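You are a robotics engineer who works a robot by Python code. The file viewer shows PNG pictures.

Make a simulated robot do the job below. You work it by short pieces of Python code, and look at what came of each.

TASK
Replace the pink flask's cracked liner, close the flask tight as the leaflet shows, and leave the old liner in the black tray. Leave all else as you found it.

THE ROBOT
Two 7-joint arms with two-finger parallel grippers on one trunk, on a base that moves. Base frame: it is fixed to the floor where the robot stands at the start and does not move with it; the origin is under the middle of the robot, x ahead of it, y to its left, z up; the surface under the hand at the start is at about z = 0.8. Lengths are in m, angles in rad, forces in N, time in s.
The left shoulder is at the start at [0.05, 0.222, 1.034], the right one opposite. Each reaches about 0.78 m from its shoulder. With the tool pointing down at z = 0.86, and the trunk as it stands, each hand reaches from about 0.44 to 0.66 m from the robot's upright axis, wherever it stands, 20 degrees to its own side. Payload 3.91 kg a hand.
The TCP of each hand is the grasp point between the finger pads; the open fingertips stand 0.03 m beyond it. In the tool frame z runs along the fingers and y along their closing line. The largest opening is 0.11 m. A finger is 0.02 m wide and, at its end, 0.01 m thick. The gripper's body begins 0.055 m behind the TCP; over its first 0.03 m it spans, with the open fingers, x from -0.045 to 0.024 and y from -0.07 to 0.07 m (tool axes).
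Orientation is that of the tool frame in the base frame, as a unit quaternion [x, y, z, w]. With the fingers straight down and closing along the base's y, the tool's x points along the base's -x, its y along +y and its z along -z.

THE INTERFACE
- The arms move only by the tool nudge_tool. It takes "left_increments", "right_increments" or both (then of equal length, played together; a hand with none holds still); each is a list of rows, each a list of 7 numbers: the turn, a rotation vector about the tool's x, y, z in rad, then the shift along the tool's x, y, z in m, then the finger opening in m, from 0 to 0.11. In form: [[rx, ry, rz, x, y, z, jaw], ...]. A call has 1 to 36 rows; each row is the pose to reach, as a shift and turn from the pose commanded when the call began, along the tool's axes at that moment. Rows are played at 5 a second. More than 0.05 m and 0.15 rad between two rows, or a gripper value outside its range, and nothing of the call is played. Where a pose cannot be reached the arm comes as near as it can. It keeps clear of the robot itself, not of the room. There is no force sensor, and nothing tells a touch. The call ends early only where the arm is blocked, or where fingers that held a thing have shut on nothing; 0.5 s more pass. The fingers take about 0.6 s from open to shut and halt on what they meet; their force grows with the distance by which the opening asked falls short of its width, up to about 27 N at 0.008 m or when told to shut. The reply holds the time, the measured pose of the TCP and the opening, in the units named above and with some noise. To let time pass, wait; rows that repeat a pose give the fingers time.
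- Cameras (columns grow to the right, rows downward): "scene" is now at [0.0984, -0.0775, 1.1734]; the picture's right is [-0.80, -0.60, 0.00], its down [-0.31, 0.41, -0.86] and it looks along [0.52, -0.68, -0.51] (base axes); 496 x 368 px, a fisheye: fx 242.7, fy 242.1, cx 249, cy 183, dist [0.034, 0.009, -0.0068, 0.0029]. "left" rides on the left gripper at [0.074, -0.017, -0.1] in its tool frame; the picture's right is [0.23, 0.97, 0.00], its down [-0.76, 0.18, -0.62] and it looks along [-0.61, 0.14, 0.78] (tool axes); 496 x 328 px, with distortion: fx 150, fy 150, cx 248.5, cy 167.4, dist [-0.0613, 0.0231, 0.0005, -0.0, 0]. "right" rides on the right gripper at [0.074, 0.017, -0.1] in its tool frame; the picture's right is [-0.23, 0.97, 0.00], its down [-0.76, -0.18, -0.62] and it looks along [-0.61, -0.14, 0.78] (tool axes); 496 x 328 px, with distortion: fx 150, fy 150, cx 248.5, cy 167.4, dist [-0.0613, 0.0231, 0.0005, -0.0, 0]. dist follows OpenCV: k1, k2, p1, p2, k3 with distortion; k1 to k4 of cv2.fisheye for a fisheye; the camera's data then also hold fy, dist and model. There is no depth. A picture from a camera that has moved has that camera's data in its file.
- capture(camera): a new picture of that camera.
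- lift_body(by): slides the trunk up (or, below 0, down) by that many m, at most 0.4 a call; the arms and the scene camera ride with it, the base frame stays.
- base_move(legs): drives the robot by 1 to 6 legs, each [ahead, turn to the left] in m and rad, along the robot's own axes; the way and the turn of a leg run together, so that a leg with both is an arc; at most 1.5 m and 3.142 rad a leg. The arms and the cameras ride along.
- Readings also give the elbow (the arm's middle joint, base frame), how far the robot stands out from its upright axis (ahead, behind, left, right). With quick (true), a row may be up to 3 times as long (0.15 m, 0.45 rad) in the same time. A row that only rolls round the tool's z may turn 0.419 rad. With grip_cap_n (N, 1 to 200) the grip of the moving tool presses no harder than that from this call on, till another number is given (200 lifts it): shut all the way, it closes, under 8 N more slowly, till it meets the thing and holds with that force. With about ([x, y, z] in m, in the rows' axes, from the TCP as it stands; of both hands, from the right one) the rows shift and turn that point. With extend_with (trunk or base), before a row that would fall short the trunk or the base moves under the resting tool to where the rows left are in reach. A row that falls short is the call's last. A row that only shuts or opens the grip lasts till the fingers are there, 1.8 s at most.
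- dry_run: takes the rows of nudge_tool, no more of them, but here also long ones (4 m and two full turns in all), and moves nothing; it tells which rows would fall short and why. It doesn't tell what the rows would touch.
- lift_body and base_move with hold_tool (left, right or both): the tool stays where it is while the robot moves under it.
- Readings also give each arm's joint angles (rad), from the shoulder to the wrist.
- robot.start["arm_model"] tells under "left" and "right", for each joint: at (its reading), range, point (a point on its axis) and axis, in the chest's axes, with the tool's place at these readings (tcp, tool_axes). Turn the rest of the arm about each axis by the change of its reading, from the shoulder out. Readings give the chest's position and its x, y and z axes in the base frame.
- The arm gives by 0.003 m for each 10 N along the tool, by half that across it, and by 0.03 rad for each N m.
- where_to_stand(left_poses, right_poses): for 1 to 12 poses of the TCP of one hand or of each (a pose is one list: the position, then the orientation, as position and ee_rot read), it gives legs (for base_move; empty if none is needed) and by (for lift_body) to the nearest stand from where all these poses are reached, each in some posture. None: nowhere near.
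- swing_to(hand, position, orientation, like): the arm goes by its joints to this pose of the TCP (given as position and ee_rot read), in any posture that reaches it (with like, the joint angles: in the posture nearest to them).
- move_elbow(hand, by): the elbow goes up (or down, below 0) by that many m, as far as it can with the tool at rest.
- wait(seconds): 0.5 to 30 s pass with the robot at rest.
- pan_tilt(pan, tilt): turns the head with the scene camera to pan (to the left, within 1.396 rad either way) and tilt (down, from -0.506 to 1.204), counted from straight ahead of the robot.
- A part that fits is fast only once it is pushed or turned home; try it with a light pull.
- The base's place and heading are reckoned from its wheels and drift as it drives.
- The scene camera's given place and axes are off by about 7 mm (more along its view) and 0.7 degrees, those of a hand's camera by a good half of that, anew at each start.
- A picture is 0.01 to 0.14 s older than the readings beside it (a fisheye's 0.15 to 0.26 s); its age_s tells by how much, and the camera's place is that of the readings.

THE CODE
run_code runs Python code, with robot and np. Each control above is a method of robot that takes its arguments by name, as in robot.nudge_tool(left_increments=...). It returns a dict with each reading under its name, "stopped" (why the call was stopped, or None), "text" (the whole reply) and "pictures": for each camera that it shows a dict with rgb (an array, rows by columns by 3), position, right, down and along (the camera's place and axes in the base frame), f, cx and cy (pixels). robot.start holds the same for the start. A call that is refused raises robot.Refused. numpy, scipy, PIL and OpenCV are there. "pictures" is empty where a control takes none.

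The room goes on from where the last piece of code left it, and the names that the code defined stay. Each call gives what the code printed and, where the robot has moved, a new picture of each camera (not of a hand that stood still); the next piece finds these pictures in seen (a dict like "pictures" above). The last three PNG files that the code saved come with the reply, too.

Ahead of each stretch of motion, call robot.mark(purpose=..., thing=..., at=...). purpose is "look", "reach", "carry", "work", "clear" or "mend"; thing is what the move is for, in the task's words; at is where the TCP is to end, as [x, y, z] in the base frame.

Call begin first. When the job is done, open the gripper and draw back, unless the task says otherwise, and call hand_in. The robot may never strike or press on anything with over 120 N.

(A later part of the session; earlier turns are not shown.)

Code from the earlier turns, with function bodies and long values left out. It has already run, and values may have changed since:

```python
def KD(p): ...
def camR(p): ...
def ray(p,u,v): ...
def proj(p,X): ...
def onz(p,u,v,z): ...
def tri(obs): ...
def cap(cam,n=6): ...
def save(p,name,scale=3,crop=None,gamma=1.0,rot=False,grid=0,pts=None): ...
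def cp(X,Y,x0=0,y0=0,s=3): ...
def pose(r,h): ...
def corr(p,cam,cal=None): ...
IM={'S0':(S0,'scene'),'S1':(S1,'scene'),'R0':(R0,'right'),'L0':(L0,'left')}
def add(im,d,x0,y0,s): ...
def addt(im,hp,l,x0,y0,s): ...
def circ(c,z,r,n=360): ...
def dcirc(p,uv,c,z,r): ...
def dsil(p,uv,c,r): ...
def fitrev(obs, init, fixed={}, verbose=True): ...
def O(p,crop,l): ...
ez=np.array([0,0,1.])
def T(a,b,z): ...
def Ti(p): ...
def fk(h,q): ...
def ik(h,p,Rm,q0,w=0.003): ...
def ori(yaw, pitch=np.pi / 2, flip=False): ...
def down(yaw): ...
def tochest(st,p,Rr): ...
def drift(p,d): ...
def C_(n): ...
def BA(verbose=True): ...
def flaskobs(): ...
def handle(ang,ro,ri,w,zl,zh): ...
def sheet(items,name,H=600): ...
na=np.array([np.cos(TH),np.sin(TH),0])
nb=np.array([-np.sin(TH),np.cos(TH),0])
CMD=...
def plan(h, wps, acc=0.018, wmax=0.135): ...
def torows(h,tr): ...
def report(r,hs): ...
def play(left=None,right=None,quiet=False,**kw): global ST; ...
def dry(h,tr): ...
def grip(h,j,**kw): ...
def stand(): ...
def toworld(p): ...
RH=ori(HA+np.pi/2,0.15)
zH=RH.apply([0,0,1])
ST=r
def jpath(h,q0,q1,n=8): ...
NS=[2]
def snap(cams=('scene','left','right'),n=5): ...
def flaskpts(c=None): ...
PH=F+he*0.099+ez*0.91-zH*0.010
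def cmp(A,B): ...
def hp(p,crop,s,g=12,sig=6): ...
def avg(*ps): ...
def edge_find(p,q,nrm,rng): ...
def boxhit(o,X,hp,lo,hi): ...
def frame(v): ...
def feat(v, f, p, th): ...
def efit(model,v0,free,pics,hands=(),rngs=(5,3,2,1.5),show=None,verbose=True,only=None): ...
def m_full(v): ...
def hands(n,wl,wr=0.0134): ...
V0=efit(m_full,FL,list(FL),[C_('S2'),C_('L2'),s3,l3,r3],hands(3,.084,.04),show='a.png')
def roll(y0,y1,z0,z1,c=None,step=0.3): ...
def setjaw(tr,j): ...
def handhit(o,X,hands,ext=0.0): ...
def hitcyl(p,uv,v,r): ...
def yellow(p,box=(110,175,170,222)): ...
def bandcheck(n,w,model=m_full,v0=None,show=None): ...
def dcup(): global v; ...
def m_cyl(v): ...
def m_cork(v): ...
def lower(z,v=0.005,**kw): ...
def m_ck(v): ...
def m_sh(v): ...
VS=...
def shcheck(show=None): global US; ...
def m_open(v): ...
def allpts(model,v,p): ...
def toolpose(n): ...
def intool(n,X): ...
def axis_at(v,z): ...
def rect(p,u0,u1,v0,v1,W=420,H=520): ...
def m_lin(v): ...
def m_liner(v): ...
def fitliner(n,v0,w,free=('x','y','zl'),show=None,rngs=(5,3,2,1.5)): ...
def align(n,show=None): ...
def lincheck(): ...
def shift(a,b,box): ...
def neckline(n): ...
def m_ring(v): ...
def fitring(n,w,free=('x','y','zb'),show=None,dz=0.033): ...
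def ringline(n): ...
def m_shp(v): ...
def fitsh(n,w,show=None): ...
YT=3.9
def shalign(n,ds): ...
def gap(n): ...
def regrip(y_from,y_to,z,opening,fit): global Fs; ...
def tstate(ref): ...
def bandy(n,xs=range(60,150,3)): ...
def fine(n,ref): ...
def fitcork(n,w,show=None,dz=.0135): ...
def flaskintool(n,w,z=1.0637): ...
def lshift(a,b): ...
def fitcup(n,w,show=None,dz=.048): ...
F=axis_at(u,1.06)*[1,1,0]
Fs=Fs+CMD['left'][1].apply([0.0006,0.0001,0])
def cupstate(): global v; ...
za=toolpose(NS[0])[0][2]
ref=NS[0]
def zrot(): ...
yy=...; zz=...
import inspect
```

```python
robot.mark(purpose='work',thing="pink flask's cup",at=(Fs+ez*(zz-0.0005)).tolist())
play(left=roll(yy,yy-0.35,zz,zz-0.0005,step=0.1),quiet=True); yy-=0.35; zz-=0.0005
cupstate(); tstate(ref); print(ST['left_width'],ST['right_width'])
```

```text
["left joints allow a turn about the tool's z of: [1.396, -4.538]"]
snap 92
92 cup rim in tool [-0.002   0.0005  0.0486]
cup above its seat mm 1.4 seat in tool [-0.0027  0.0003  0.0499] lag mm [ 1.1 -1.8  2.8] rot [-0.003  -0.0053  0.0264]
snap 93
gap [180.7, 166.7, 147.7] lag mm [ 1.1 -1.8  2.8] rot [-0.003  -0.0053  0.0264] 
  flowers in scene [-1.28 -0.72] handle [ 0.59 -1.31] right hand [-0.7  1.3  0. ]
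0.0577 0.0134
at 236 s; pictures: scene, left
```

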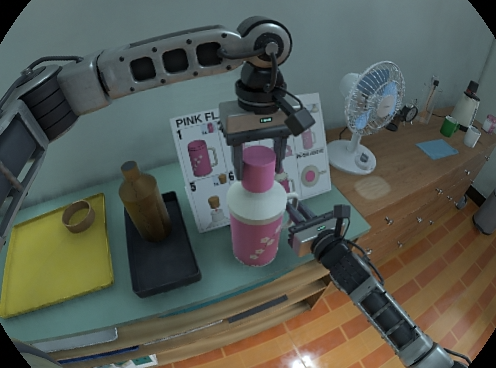

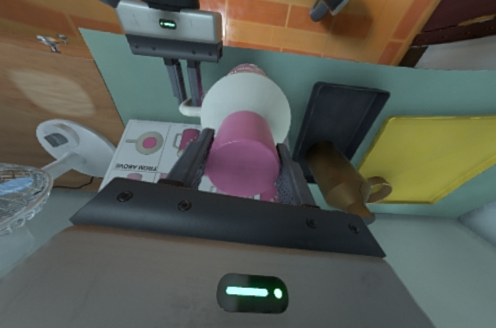

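```python
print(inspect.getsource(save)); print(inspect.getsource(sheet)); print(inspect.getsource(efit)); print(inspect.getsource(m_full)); print(V0); print(sorted(IM.keys())[:400])
PB=snap(); n=NS[0]
save(PB[0],'a',4,(190,110,340,280)); save(PB[2],'b',2)
```

```text
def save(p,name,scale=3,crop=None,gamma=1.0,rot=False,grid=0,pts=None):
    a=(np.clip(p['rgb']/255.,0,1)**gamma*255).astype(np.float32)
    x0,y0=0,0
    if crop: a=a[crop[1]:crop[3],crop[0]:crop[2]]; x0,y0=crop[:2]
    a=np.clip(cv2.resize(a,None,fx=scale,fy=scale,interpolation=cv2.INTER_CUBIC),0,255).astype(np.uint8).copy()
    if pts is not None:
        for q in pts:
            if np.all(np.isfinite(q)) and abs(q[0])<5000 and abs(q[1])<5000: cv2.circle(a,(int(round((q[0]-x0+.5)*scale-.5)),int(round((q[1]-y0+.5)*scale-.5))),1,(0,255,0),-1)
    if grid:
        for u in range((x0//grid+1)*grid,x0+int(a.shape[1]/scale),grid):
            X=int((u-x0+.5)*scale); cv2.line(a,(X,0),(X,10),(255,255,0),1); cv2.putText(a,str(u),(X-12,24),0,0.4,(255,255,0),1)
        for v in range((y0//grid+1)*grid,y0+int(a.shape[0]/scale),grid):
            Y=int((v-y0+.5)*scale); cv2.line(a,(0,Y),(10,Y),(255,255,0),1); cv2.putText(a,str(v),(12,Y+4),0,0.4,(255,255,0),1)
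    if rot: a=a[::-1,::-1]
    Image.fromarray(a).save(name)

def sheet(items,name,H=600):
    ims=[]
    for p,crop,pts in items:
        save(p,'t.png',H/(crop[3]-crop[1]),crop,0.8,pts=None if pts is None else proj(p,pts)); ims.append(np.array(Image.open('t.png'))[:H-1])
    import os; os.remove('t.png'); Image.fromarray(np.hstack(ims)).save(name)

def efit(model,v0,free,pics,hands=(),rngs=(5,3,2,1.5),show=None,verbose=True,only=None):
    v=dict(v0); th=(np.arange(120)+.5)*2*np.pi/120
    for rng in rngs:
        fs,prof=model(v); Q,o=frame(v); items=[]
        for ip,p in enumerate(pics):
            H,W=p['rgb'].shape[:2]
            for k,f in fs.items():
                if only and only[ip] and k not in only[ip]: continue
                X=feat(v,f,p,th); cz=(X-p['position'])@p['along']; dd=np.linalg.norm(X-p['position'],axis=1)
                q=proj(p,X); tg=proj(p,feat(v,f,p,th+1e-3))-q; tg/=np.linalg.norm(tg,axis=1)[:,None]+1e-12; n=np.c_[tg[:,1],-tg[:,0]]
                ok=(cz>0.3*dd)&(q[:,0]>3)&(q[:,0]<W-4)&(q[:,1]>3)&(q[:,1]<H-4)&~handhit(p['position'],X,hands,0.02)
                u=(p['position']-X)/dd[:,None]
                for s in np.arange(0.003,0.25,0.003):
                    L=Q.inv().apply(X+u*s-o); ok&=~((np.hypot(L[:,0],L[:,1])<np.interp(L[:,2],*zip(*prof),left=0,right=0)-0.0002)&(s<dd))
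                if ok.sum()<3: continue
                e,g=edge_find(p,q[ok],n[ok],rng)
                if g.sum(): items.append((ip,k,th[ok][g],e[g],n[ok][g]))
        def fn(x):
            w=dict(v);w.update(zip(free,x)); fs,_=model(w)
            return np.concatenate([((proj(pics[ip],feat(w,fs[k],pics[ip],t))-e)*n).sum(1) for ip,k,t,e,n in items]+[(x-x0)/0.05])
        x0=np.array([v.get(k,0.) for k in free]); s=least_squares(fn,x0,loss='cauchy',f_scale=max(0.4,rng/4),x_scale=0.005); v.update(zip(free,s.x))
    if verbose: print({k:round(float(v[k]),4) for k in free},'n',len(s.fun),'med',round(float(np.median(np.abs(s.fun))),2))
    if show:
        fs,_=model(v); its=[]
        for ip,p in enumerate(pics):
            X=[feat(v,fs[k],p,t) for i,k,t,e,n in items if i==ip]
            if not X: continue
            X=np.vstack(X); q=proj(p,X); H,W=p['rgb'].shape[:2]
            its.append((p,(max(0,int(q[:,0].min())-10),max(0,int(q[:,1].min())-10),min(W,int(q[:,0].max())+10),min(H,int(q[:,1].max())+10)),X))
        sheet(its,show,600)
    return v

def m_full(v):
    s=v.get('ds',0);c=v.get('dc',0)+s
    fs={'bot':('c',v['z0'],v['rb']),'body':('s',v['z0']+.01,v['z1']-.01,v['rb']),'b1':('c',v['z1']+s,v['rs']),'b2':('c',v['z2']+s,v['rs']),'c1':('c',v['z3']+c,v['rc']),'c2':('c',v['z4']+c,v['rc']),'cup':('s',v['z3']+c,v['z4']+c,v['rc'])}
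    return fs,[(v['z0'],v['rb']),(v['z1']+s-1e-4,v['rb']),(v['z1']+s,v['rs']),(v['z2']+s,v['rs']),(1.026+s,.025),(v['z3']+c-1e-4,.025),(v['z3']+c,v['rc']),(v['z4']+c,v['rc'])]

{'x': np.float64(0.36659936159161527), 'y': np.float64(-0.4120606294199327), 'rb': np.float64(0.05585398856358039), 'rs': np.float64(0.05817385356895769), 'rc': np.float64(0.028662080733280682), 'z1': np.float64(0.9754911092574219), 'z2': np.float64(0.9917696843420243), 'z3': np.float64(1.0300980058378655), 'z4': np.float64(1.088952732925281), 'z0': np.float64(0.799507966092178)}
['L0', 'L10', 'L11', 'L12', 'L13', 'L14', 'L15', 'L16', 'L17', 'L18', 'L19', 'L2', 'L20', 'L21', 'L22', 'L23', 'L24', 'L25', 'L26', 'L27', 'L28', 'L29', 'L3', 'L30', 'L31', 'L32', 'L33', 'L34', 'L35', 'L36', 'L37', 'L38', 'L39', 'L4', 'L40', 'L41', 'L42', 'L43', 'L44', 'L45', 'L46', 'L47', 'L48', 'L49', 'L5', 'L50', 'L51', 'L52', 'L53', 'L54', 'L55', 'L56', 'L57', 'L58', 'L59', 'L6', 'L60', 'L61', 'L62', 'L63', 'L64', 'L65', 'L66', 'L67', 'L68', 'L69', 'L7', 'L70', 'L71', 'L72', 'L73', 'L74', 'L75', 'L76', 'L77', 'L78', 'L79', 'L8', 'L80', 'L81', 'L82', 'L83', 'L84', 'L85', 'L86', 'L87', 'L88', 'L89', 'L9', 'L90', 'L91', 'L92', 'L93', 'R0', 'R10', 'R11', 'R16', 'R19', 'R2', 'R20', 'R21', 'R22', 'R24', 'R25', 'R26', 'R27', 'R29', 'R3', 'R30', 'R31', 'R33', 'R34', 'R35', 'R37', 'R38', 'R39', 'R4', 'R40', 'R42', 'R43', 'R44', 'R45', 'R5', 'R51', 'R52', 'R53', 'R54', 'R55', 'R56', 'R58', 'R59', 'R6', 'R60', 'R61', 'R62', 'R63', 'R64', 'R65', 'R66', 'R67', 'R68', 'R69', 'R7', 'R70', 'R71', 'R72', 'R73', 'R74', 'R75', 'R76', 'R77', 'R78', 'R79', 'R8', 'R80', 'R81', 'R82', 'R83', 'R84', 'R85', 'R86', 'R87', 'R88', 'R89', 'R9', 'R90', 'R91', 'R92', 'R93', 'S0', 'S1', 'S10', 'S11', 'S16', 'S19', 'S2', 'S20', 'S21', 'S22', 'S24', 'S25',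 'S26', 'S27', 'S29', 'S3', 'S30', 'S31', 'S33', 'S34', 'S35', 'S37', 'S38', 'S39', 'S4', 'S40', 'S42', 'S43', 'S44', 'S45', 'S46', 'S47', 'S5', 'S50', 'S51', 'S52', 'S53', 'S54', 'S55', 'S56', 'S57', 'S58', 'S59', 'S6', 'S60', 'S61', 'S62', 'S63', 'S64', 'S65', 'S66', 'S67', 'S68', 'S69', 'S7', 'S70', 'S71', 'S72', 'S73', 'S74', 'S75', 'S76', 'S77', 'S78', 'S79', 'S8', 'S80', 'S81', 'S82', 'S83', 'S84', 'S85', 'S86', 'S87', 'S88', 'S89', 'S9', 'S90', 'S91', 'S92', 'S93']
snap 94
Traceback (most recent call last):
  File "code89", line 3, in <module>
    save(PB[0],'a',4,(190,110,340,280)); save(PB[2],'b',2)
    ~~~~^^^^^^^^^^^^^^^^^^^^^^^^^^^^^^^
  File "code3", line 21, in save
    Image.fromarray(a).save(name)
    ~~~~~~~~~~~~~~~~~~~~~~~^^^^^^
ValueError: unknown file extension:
at 236 s; pictures: none, as the robot has not moved
```

```python
save(PB[0],'a.png',5,(190,110,340,280)); save(PB[2],'b.png',2)
tp,Q=toolpose(n)
v=efit(m_full,dict(V0,x=F[0],y=F[1]),['x','y','tx','ty','dc','ds'],[PB[0],PB[1],PB[2]],hands(n,.0575),show='c.png')
for k in ['L10','L11','L12','L13','L14','L15','L16','L17','L18','L19','L20','L21','L22']:
    print(k,IM[k][0]['position'], IM[k][1].get('left_width') if isinstance(IM[k][1],dict) else None)
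```

```text
{'x': 0.3616, 'y': -0.4107, 'tx': -0.0073, 'ty': 0.0029, 'dc': 0.0019, 'ds': -0.0004} n 814 med 0.38
L10 [ 0.4005 -0.3513  1.1846] None
L11 [ 0.341  -0.3392  1.1789] None
L12 [ 0.3412 -0.3383  1.1793] None
L13 [ 0.2947 -0.4578  1.1818] None
L14 [ 0.4095 -0.4673  1.1828] None
L15 [ 0.4007 -0.3499  1.1882] None
L16 [0.7083 0.081  0.966 ] None
L17 [0.7105 0.0807 0.9616] None
L18 [0.7089 0.0799 0.9573] None
L19 [ 0.2805 -0.3999  1.1926] None
L20 [ 0.2825 -0.3986  1.1939] None
L21 [ 0.2831 -0.3992  1.2023] None
L22 [ 0.2928 -0.3754  1.2667] None
at 236 s; pictures: a.png, b.png, c.png
```

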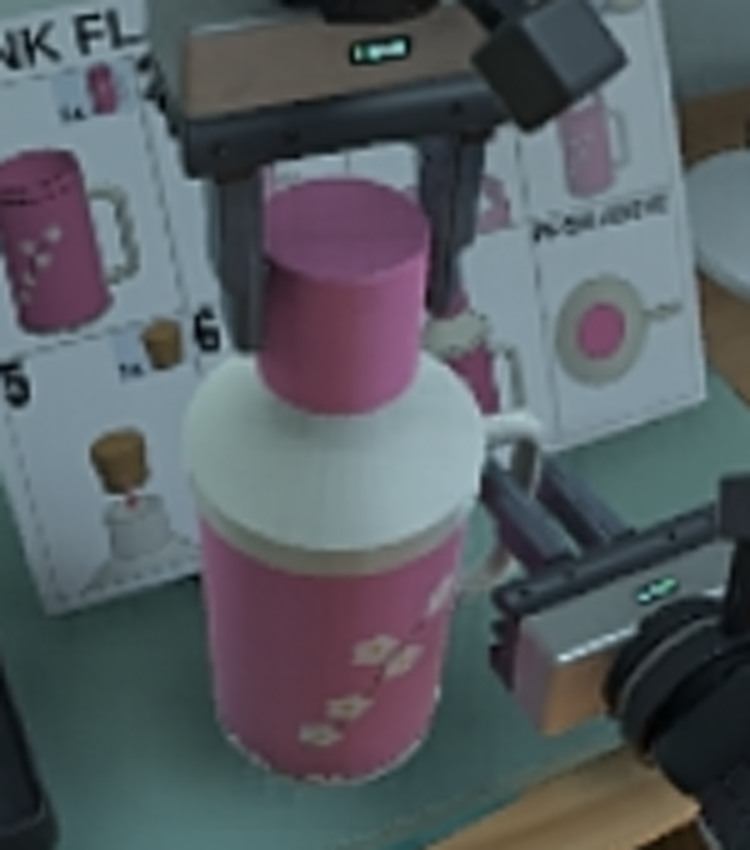

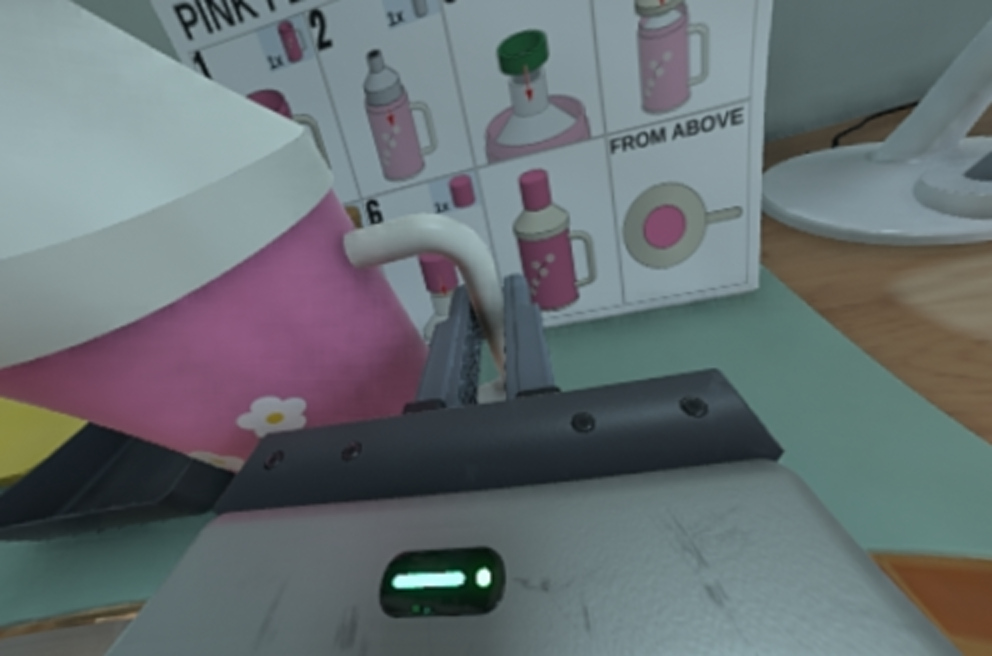

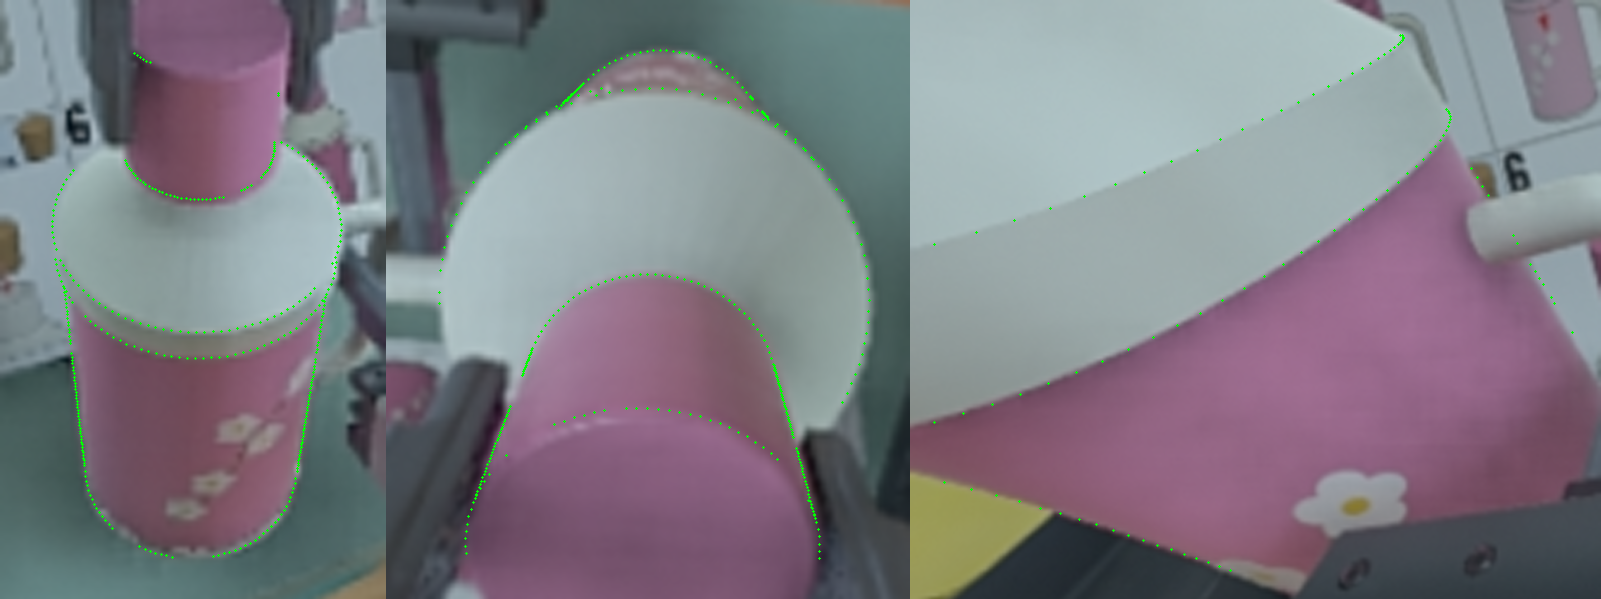

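```python
def cs(n):
    p=C_('L%d'%n); tp,Q=toolpose(n)
    u=efit(m_sh,dict(VS,x=tp[0],y=tp[1],tx=0,ty=0),['x','y','dz'],[p],hands(n,.0575),rngs=(4,2.5,1.5),only=[['b2']],verbose=False)
    e=intool(n,axis_at(u,1.0301)); d=fitcup(n,.0575)
    print(n,'gap mm',round((e[2]-d[2])*1e3,1),'seat',e,'tp',tp)
for k in (10,11,12,13,86,87,88,89,90,91,92,93,94):
    try: cs(k)
    except Exception as ex: print(k,ex)
sheet([(C_('L10'),(180,50,310,210),None),(C_('L90'),(180,50,310,210),None),(C_('L94'),(180,50,310,210),None)],'a.png',700)
sheet([(C_('S9'),(215,130,305,275),None),(C_('S10'),(215,130,305,275),None),(C_('S90'),(215,130,305,275),None),(C_('S94'),(215,130,305,275),None)],'b.png',700)
```

```text
10 cup rim in tool [0.0022 0.0007 0.0467]
10 gap mm 5.6 seat [ 0.0015 -0.0001  0.0523] tp [ 0.3574 -0.412   1.0836]
11 cup rim in tool [0.0031 0.0006 0.0459]
11 gap mm 3.6 seat [0.0027 0.0003 0.0496] tp [ 0.3571 -0.4134  1.079 ]
12 cup rim in tool [0.0023 0.0007 0.0458]
12 gap mm 3.7 seat [0.0018 0.0003 0.0495] tp [ 0.3576 -0.4122  1.0793]
13 cup rim in tool [0.0029 0.0005 0.0415]
13 gap mm 9.3 seat [0.0015 0.0007 0.0509] tp [ 0.3555 -0.4115  1.0823]
86 cup rim in tool [0.0008 0.0004 0.0487]
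86 gap mm 2.4 seat [0.0001 0.0001 0.0512] tp [ 0.3559 -0.4089  1.0804]
87 cup rim in tool [0.0007 0.0004 0.0489]
87 gap mm 1.5 seat [-0.0001  0.      0.0504] tp [ 0.3561 -0.4074  1.0802]
88 cup rim in tool [0.0005 0.0003 0.0495]
88 gap mm 0.6 seat [-0.0001  0.0001  0.0501] tp [ 0.3567 -0.4092  1.0799]
89 cup rim in tool [0.0005 0.0003 0.0495]
89 gap mm 0.6 seat [-0.0001  0.0001  0.0501] tp [ 0.3567 -0.4092  1.0799]
90 cup rim in tool [0.0005 0.0003 0.0495]
90 gap mm 0.6 seat [-0.0001  0.0001  0.0501] tp [ 0.3567 -0.4092  1.0799]
91 cup rim in tool [0.0005 0.0003 0.0495]
91 gap mm 0.6 seat [-0.0001  0.0001  0.0501] tp [ 0.3567 -0.4092  1.0799]
92 cup rim in tool [-0.002   0.0005  0.0486]
92 gap mm 1.3 seat [-0.0027  0.0003  0.0499] tp [ 0.3595 -0.4094  1.0808]
93 cup rim in tool [-0.002   0.0005  0.0485]
93 gap mm 1.4 seat [-0.0027  0.0003  0.0499] tp [ 0.3595 -0.4094  1.0808]
94 cup rim in tool [-0.002   0.0005  0.0485]
94 gap mm 1.4 seat [-0.0027  0.0003  0.0499] tp [ 0.3595 -0.4094  1.0808]
at 236 s; pictures: a.png, b.png
```

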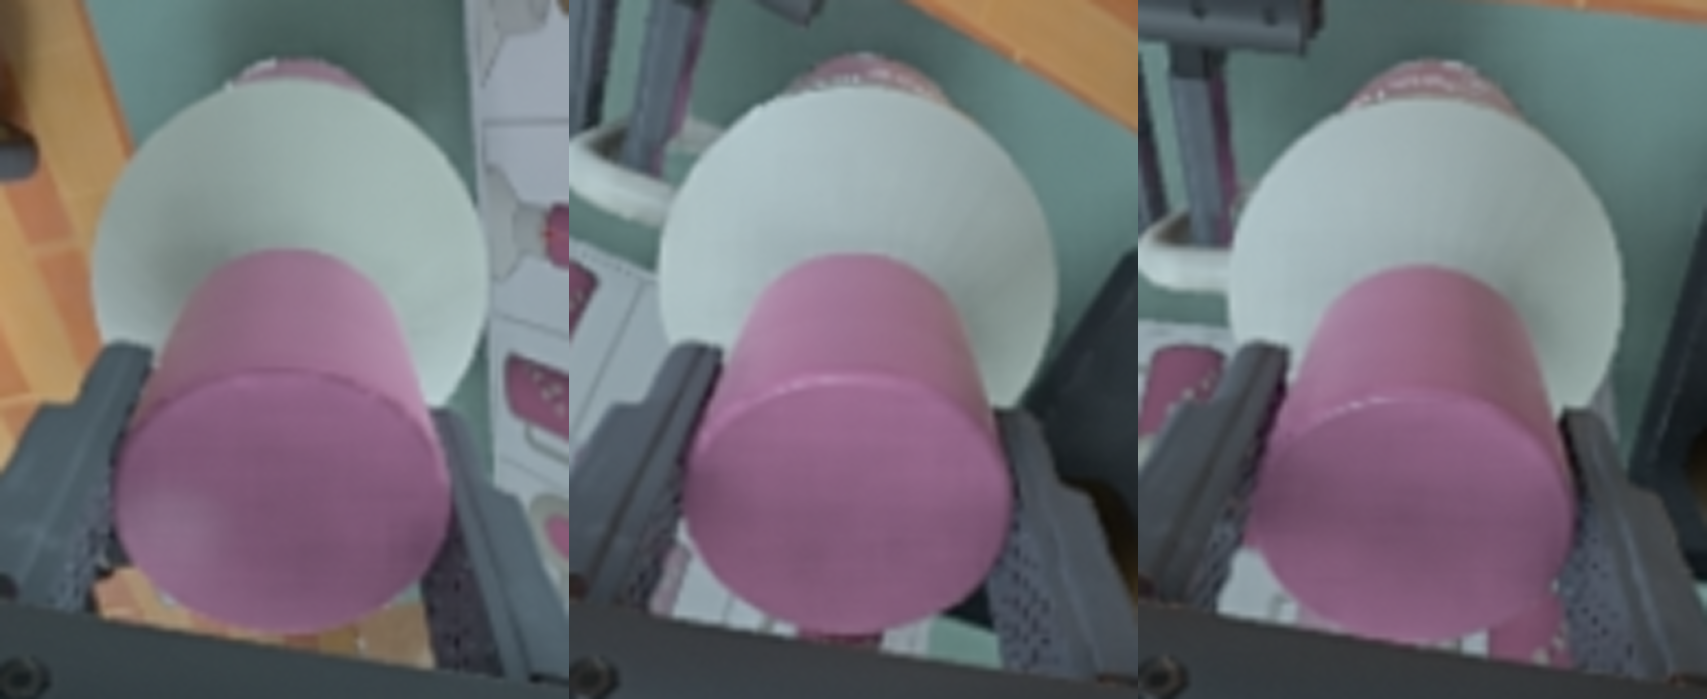

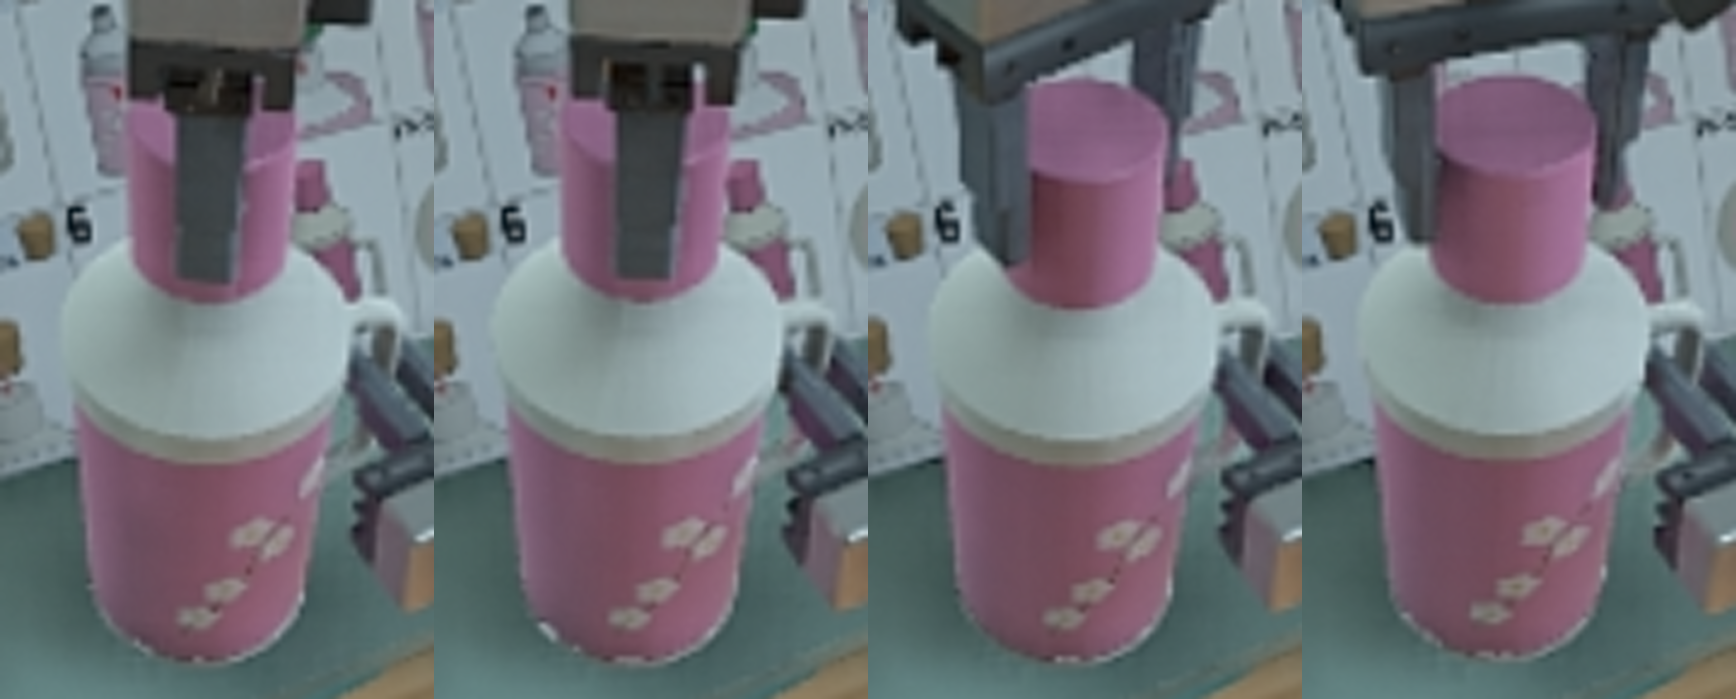

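```python
for k in (5,6,7,8,9):
    try:
        print(k,toolpose(k)[0],np.round(toolpose(k)[1].as_euler('xyz'),3)); cs(k)
    except Exception as ex: print(k,ex)
print(VS)
sheet([(C_('L%d'%k),(170,40,320,220),None) for k in (6,7,8,9)],'a.png',550)
print(fine(94,70))
```

```text
5 [ 0.3675 -0.4154  1.0782] [ 3.139 -0.002  2.259]
5 cup rim in tool [0.0024 0.0004 0.0476]
5 gap mm 1.0 seat [0.002  0.0006 0.0486] tp [ 0.3675 -0.4154  1.0782]
6 [ 0.3667 -0.4139  1.0809] [3.136 0.002 2.261]
6 cup rim in tool [0.0023 0.0004 0.0479]
6 gap mm 0.6 seat [0.0018 0.0008 0.0485] tp [ 0.3667 -0.4139  1.0809]
7 [ 0.3658 -0.4135  1.0818] [ 3.136 -0.012  2.759]
7 cup rim in tool [0.0024 0.0003 0.0496]
7 gap mm -1.0 seat [0.004  0.0007 0.0486] tp [ 0.3658 -0.4135  1.0818]
8 [ 0.3628 -0.4164  1.0804] [ 3.12   0.006 -2.021]
8 cup rim in tool [0.0025 0.0001 0.0468]
8 gap mm 2.7 seat [0.0014 0.0022 0.0495] tp [ 0.3628 -0.4164  1.0804]
9 [ 0.3583 -0.4126  1.0814] [-3.137 -0.011  0.728]
9 cup rim in tool [0.0018 0.0006 0.0478]
9 gap mm 4.3 seat [0.0013 0.0002 0.0521] tp [ 0.3583 -0.4126  1.0814]
{'x': np.float64(0.3566985288402913), 'y': np.float64(-0.411169295217761), 'rb': np.float64(0.05585398856358039), 'rs': np.float64(0.05817385356895769), 'rc': np.float64(0.028662080733280682), 'z1': np.float64(0.9754911092574219), 'z2': np.float64(0.9917696843420243), 'z3': np.float64(1.0300980058378655), 'z4': np.float64(1.088952732925281), 'z0': np.float64(0.799507966092178), 'zn1': np.float64(1.0266600103494523), 'zn2': np.float64(1.0636564826042831), 'rn': np.float64(0.02446993217868576), 'zk1': np.float64(1.062228720108328), 'zk2': np.float64(1.0816282865119262), 'rk': np.float64(0.021638030566803256), 'tx': np.float64(-0.003336781985833551), 'ty': np.float64(-0.002079983811306585), 'ri': np.float64(0.019857161808477203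)}
94 band -2.84 handle [ 0.61 -1.9 ] flower [-2.13 -5.48]
None
at 236 s; pictures: a.png
```

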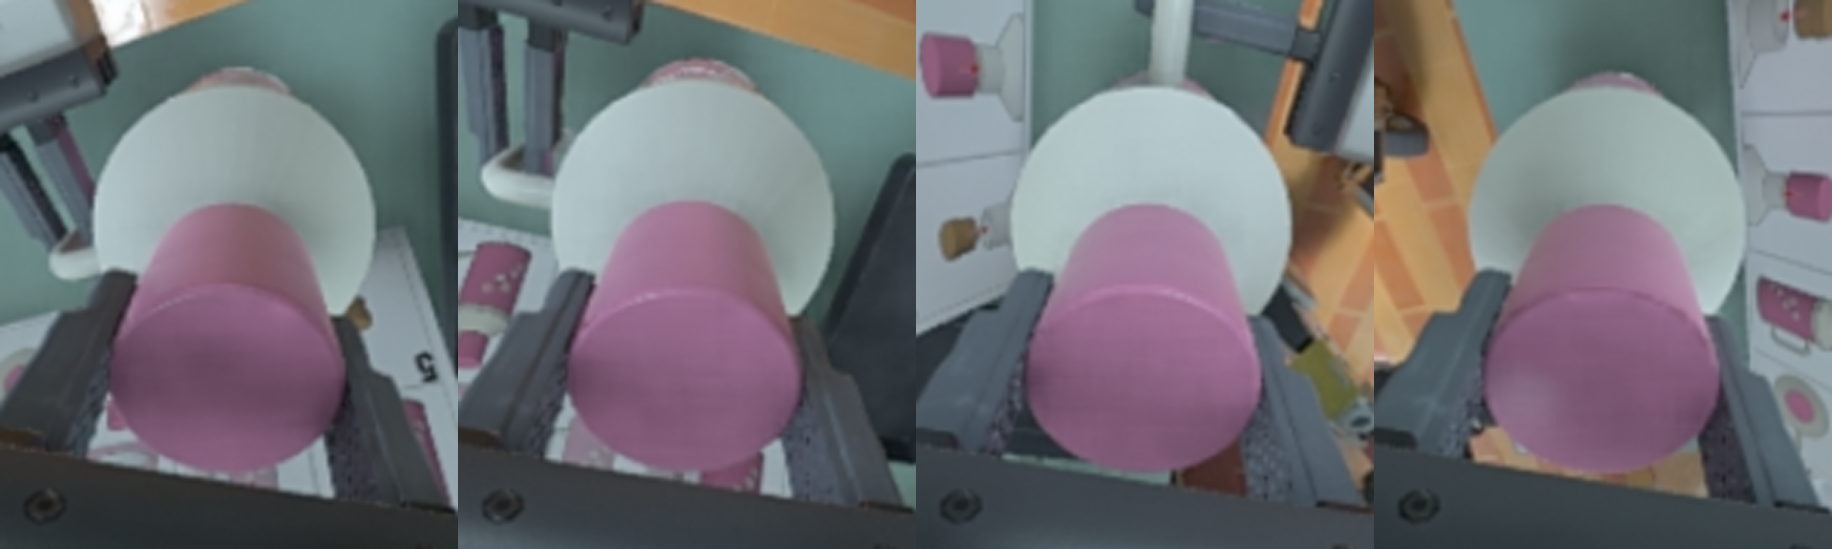

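```python
print(Ti(F),Ti(np.array([0.064,-0.079,0])),na,nb)
tp,Q=toolpose(NS[0])
p=np.array([tp[0],tp[1],zz+0.002]); y=yy+0.022
pe=p*[1,1,0]+ez*1.19+nb*0.14-na*0.06
old=list(CMD['left']); CMD['left']=[p,down(y),0.085]
tr=plan('left',[dict(p=p*[1,1,0]+ez*1.18,blend=0.04),dict(p=pe)])
CMD['left']=old
tr=[(p,down(y),0.0),(p,down(y),0.085)]+tr
print(len(tr),pe,Ti(pe)); print(dry('left',tr))
```

```text
[ 0.4859 -0.2458  0.    ] [ 0.089  -0.0492  0.    ] [ 0.9268 -0.3756  0.    ] [0.3756 0.9268 0.    ]
10 [ 0.3564 -0.2571  1.19  ] [ 0.4269 -0.1044  1.19  ]
10 rows: every row is in reach
None
at 236 s; pictures: scene
```

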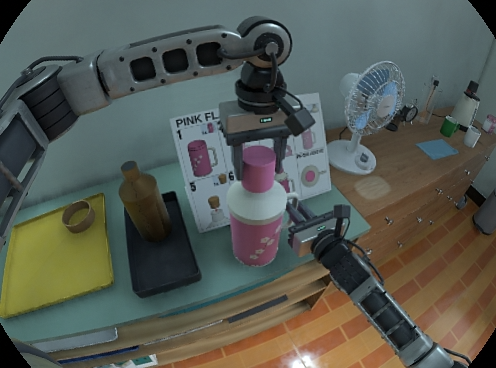

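```python
pe=p*[1,1,0]+ez*1.19+nb*0.15
old=list(CMD['left']); CMD['left']=[p,down(y),0.085]
tr=plan('left',[dict(p=p*[1,1,0]+ez*1.18,blend=0.04),dict(p=pe)])
CMD['left']=old
tr=[(p,down(y),0.0),(p,down(y),0.085)]+tr
robot.mark(purpose='clear',thing="pink flask's cup",at=pe.tolist())
play(left=tr)
PB=snap(); n=NS[0]; report(ST,['right']); fine(n,70)
save(PB[0],'a.png',5,(190,110,340,280)); save(PB[2],'b.png',2)
v=efit(m_full,dict(V0,x=F[0],y=F[1]),['x','y','tx','ty','dc','ds'],[PB[0],PB[1],PB[2]],hands(n,.085),show='c.png')
```

```text
["left joints allow a turn about the tool's z of: [1.396, -5.061]"]
left t 238.5 pos [ 0.4132 -0.2714  1.1868] err mm [-2.6 -1.  -3.2] rot err [ 0.002 -0.001 -0.   ] w 0.0847 q [1.96, 0.731, -1.466, 1.923, -1.164, 1.801, -1.532] chest z 1.213
snap 95
right t 238.5 pos [ 0.3173 -0.4985  0.9106] err mm [-2.7  1.5 -0.9] rot err [ 0.002 -0.     0.004] w 0.0134 q [0.075, 0.415, -0.609, 1.831, -0.248, -0.276, -2.503] chest z 1.213
95 band -2.82 handle [ 0.6  -1.85] flower [-2.15 -5.35]
{'x': 0.3614, 'y': -0.4119, 'tx': 0.0025, 'ty': -0.0004, 'dc': -0.0002, 'ds': 0.0009} n 1213 med 0.28
at 239 s; pictures: scene, left, a.png, b.png, c.png
```

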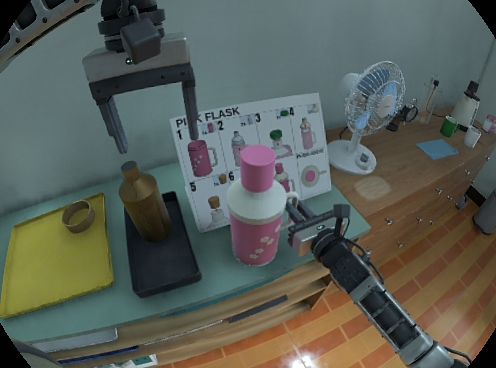

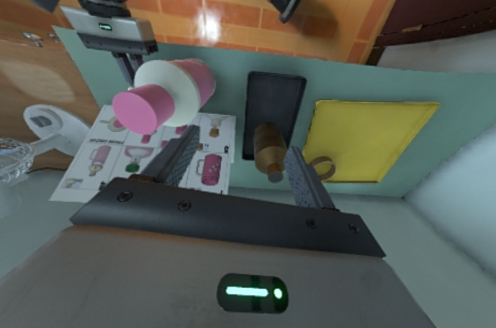

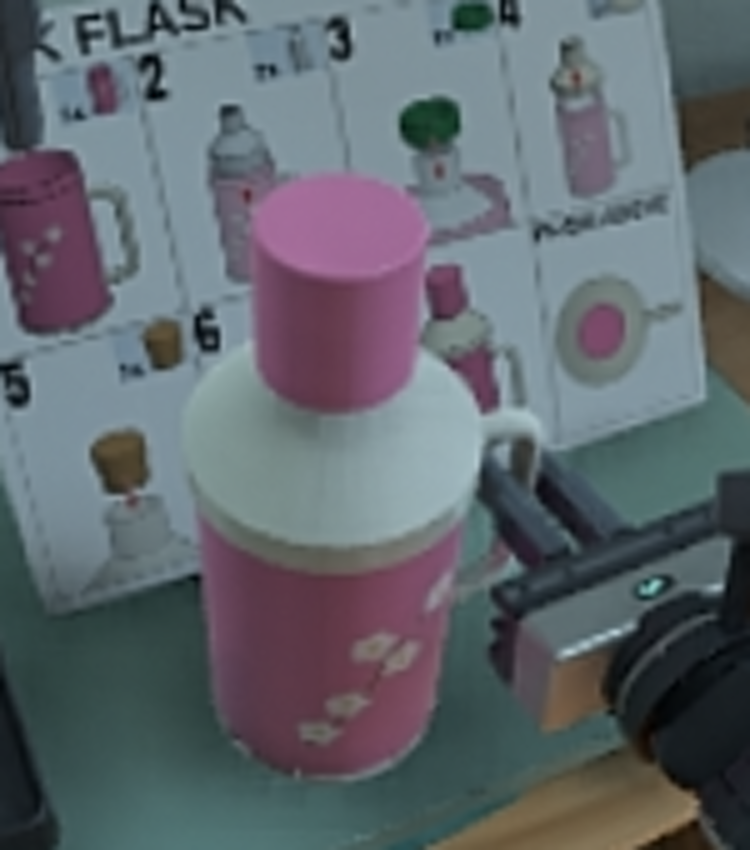

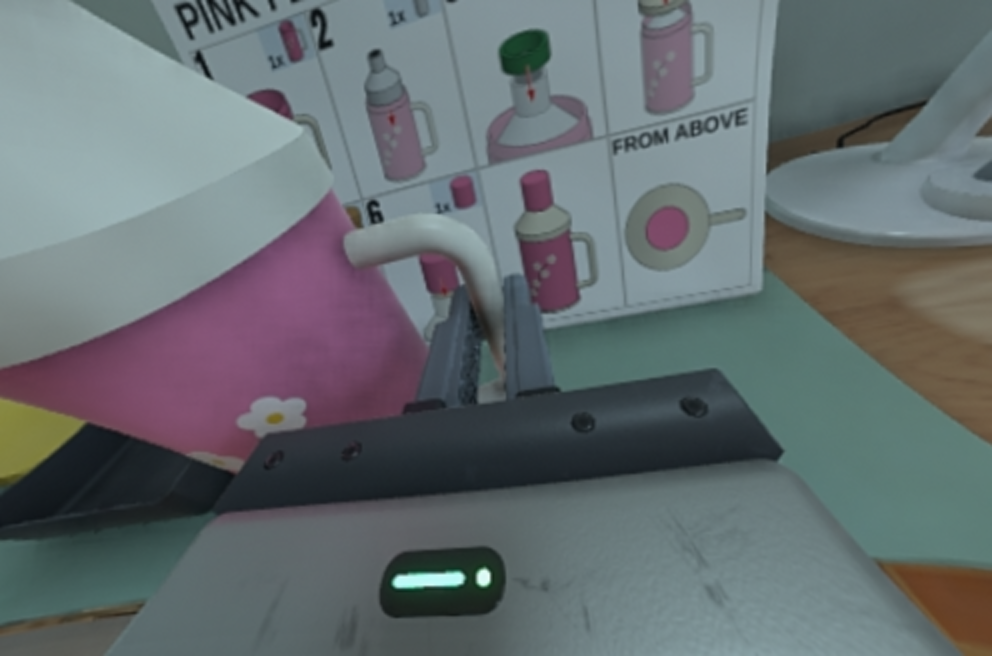

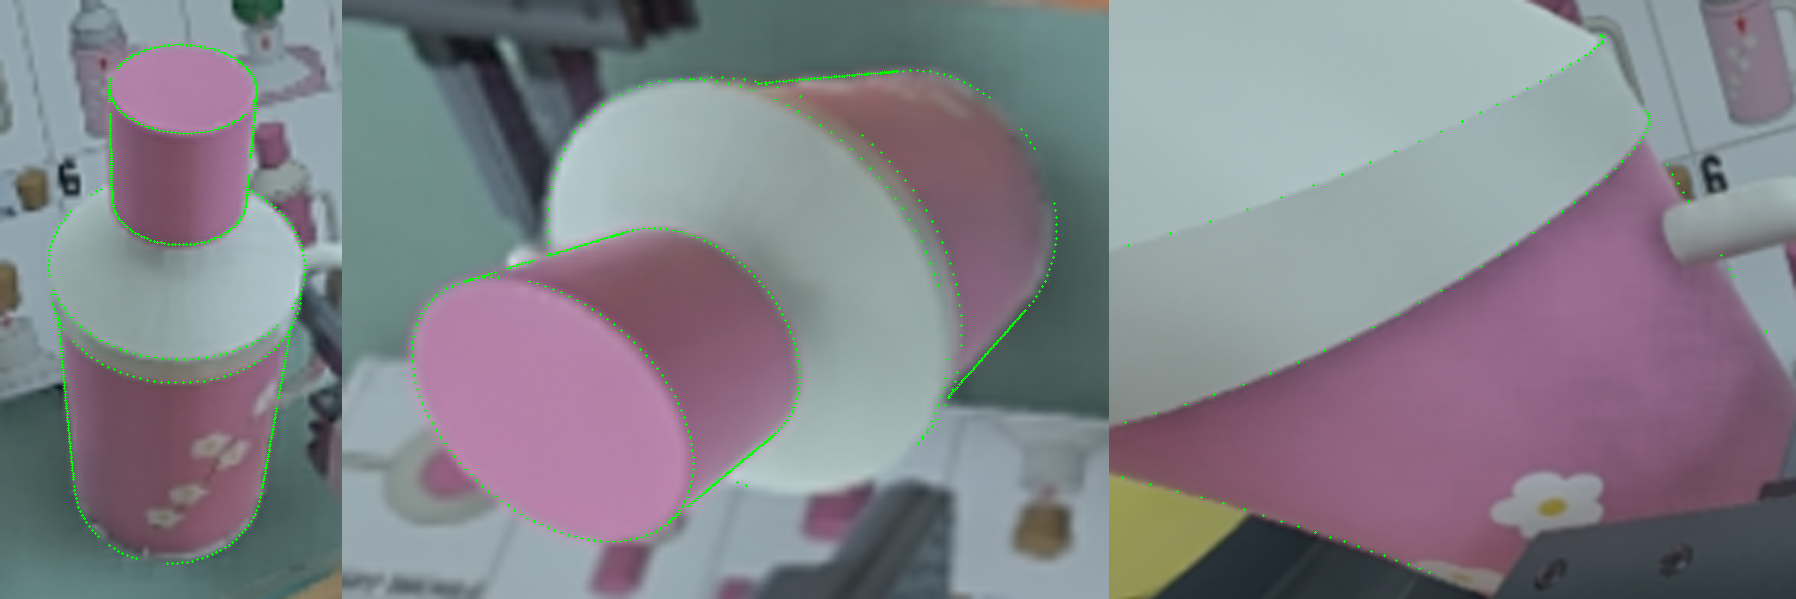

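```python
p=PH-ez*0.001
pe=p-zH*0.12
old=list(CMD['right']); CMD['right']=[p,RH,0.036]
tr=plan('right',[dict(p=p-zH*0.08,v=0.03),dict(p=pe,jaw=0.07)])
CMD['right']=old
tr=[(p,RH,0.0),(p,RH,0.036)]+tr
r=robot.dry_run(right_increments=torows('right',tr)); print(r['text'][:300])
assert 'every row is in reach' in r['text']
robot.mark(purpose='clear',thing="pink flask's handle",at=pe.tolist())
play(right=tr)
PB=snap(); n=NS[0]
v=efit(m_full,dict(V0,x=0.3614,y=-0.4119),['x','y','tx','ty','dc','ds'],[PB[0],PB[1],PB[2]],hands(n,.085,.07),show='c.png')
save(PB[0],'a.png',3,(0,80,400,330)); save(PB[1],'b.png',3,(40,10,460,220))
```

```text
every row is in reach
["right joints allow a turn about the tool's z of: [3.491, -1.571]"]
right t 240.7 pos [ 0.2088 -0.4523  0.9297] err mm [-1.4  2.7  1.3] rot err [-0.     0.     0.004] w 0.07 q [-0.354, 0.595, -0.412, 2.189, -0.346, -0.22, -2.438] chest z 1.213
snap 96
{'x': 0.3617, 'y': -0.4129, 'tx': 0.0107, 'ty': 0.0015, 'dc': -0.0003, 'ds': -0.0012} n 1397 med 0.36
at 241 s; pictures: scene, right, c.png, a.png, b.png
```

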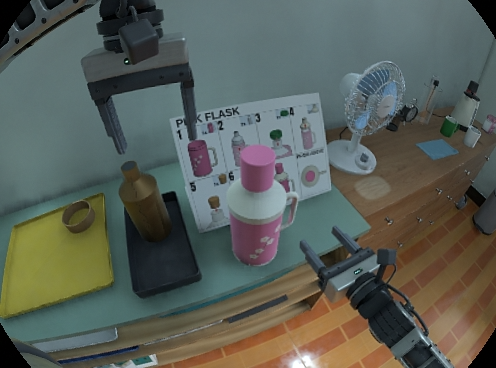

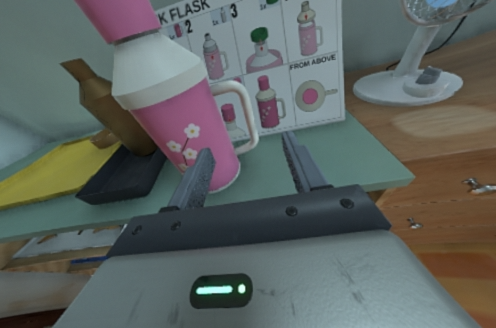

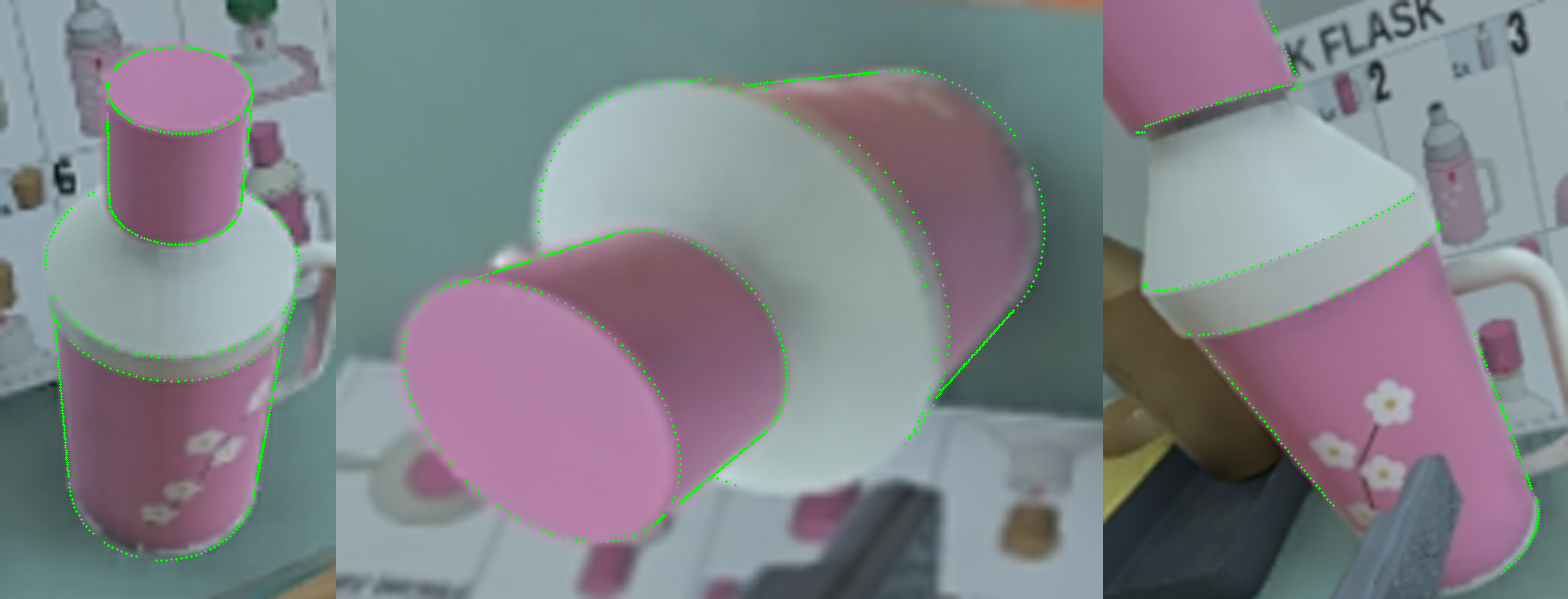

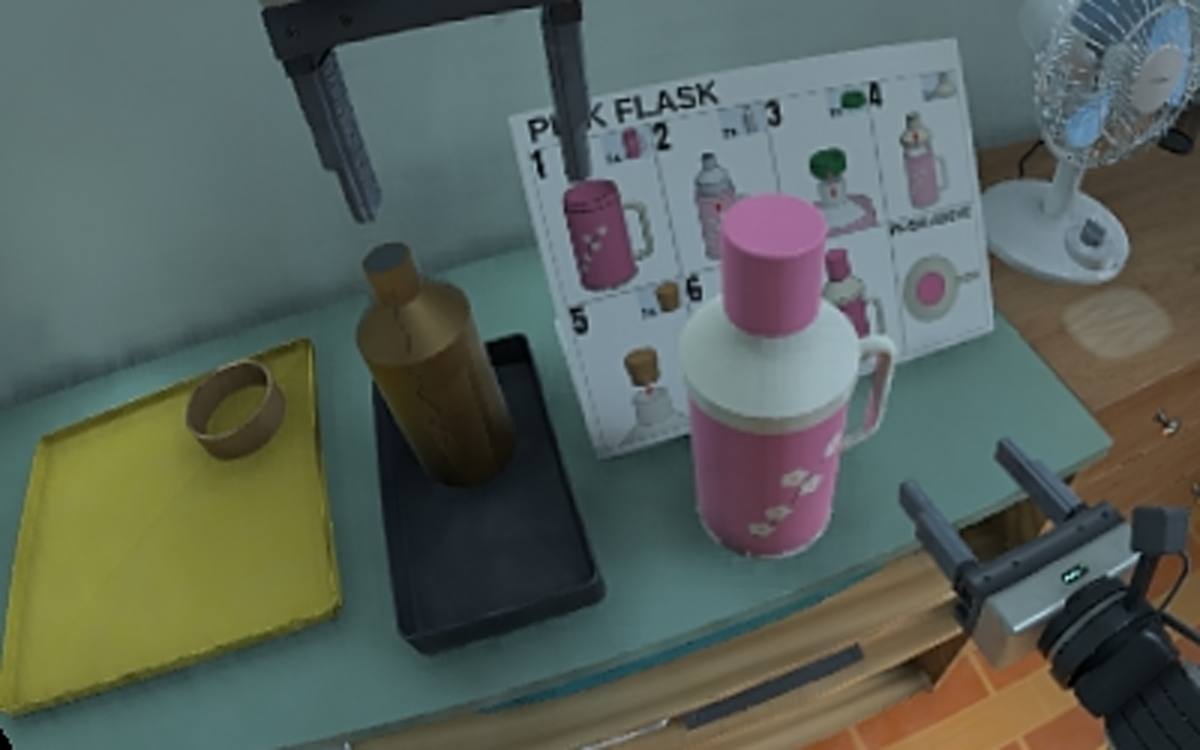

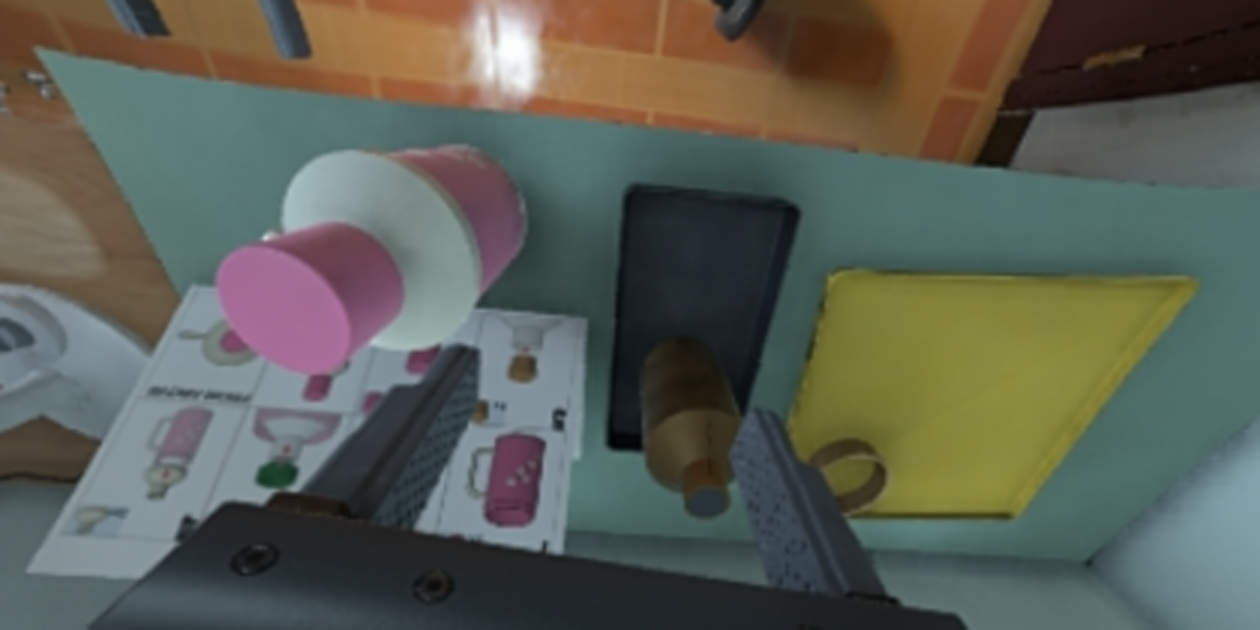

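```python
for k in ('R2','R3','R4','R96'): print(k,C_(k)['position'])
sheet([(C_('R2'),(0,0,330,220),None),(C_('R3'),(0,0,330,220),None),(C_('R96'),(0,0,330,220),None)],'a.png',440)
sheet([(C_('S1'),(0,60,400,340),None),(C_('S96'),(0,60,400,340),None)],'b.png',660)
for k in (2,3,96):
    try:
        print(k); efit(m_full,dict(V0) if k<10 else dict(V0,x=0.3617,y=-0.4129),['x','y','tx','ty','dz','dc'],[C_('R%d'%k)],hands(k,.085,.07))
    except Exception as ex: print(ex)
for k in ('S1','S2','S96'):
    print(k); efit(m_full,dict(V0) if k!='S96' else dict(V0,x=0.3617,y=-0.4129),['x','y','ds','dc'],[C_(k)])
```

```text
R2 [-0.0148 -0.4077  1.3904]
R3 [ 0.1648 -0.4622  1.0096]
R4 [ 0.2263 -0.4846  0.9998]
R96 [ 0.117  -0.4397  1.0175]
2
2
3
{'x': 0.3668, 'y': -0.4115, 'tx': 0.0003, 'ty': -0.0021, 'dz': 0.0001, 'dc': 0.0} n 279 med 0.13
96
{'x': 0.3628, 'y': -0.4107, 'tx': 0.0023, 'ty': 0.004, 'dz': -0.0018, 'dc': 0.0001} n 334 med 0.11
S1
{'x': 0.3659, 'y': -0.4127, 'ds': -0.0009, 'dc': 0.0006} n 313 med 0.28
S2
{'x': 0.3664, 'y': -0.4117, 'ds': -0.0004, 'dc': -0.0} n 587 med 0.19
S96
{'x': 0.3619, 'y': -0.4117, 'ds': 0.0004, 'dc': -0.0003} n 576 med 0.15
at 241 s; pictures: a.png, b.png
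```

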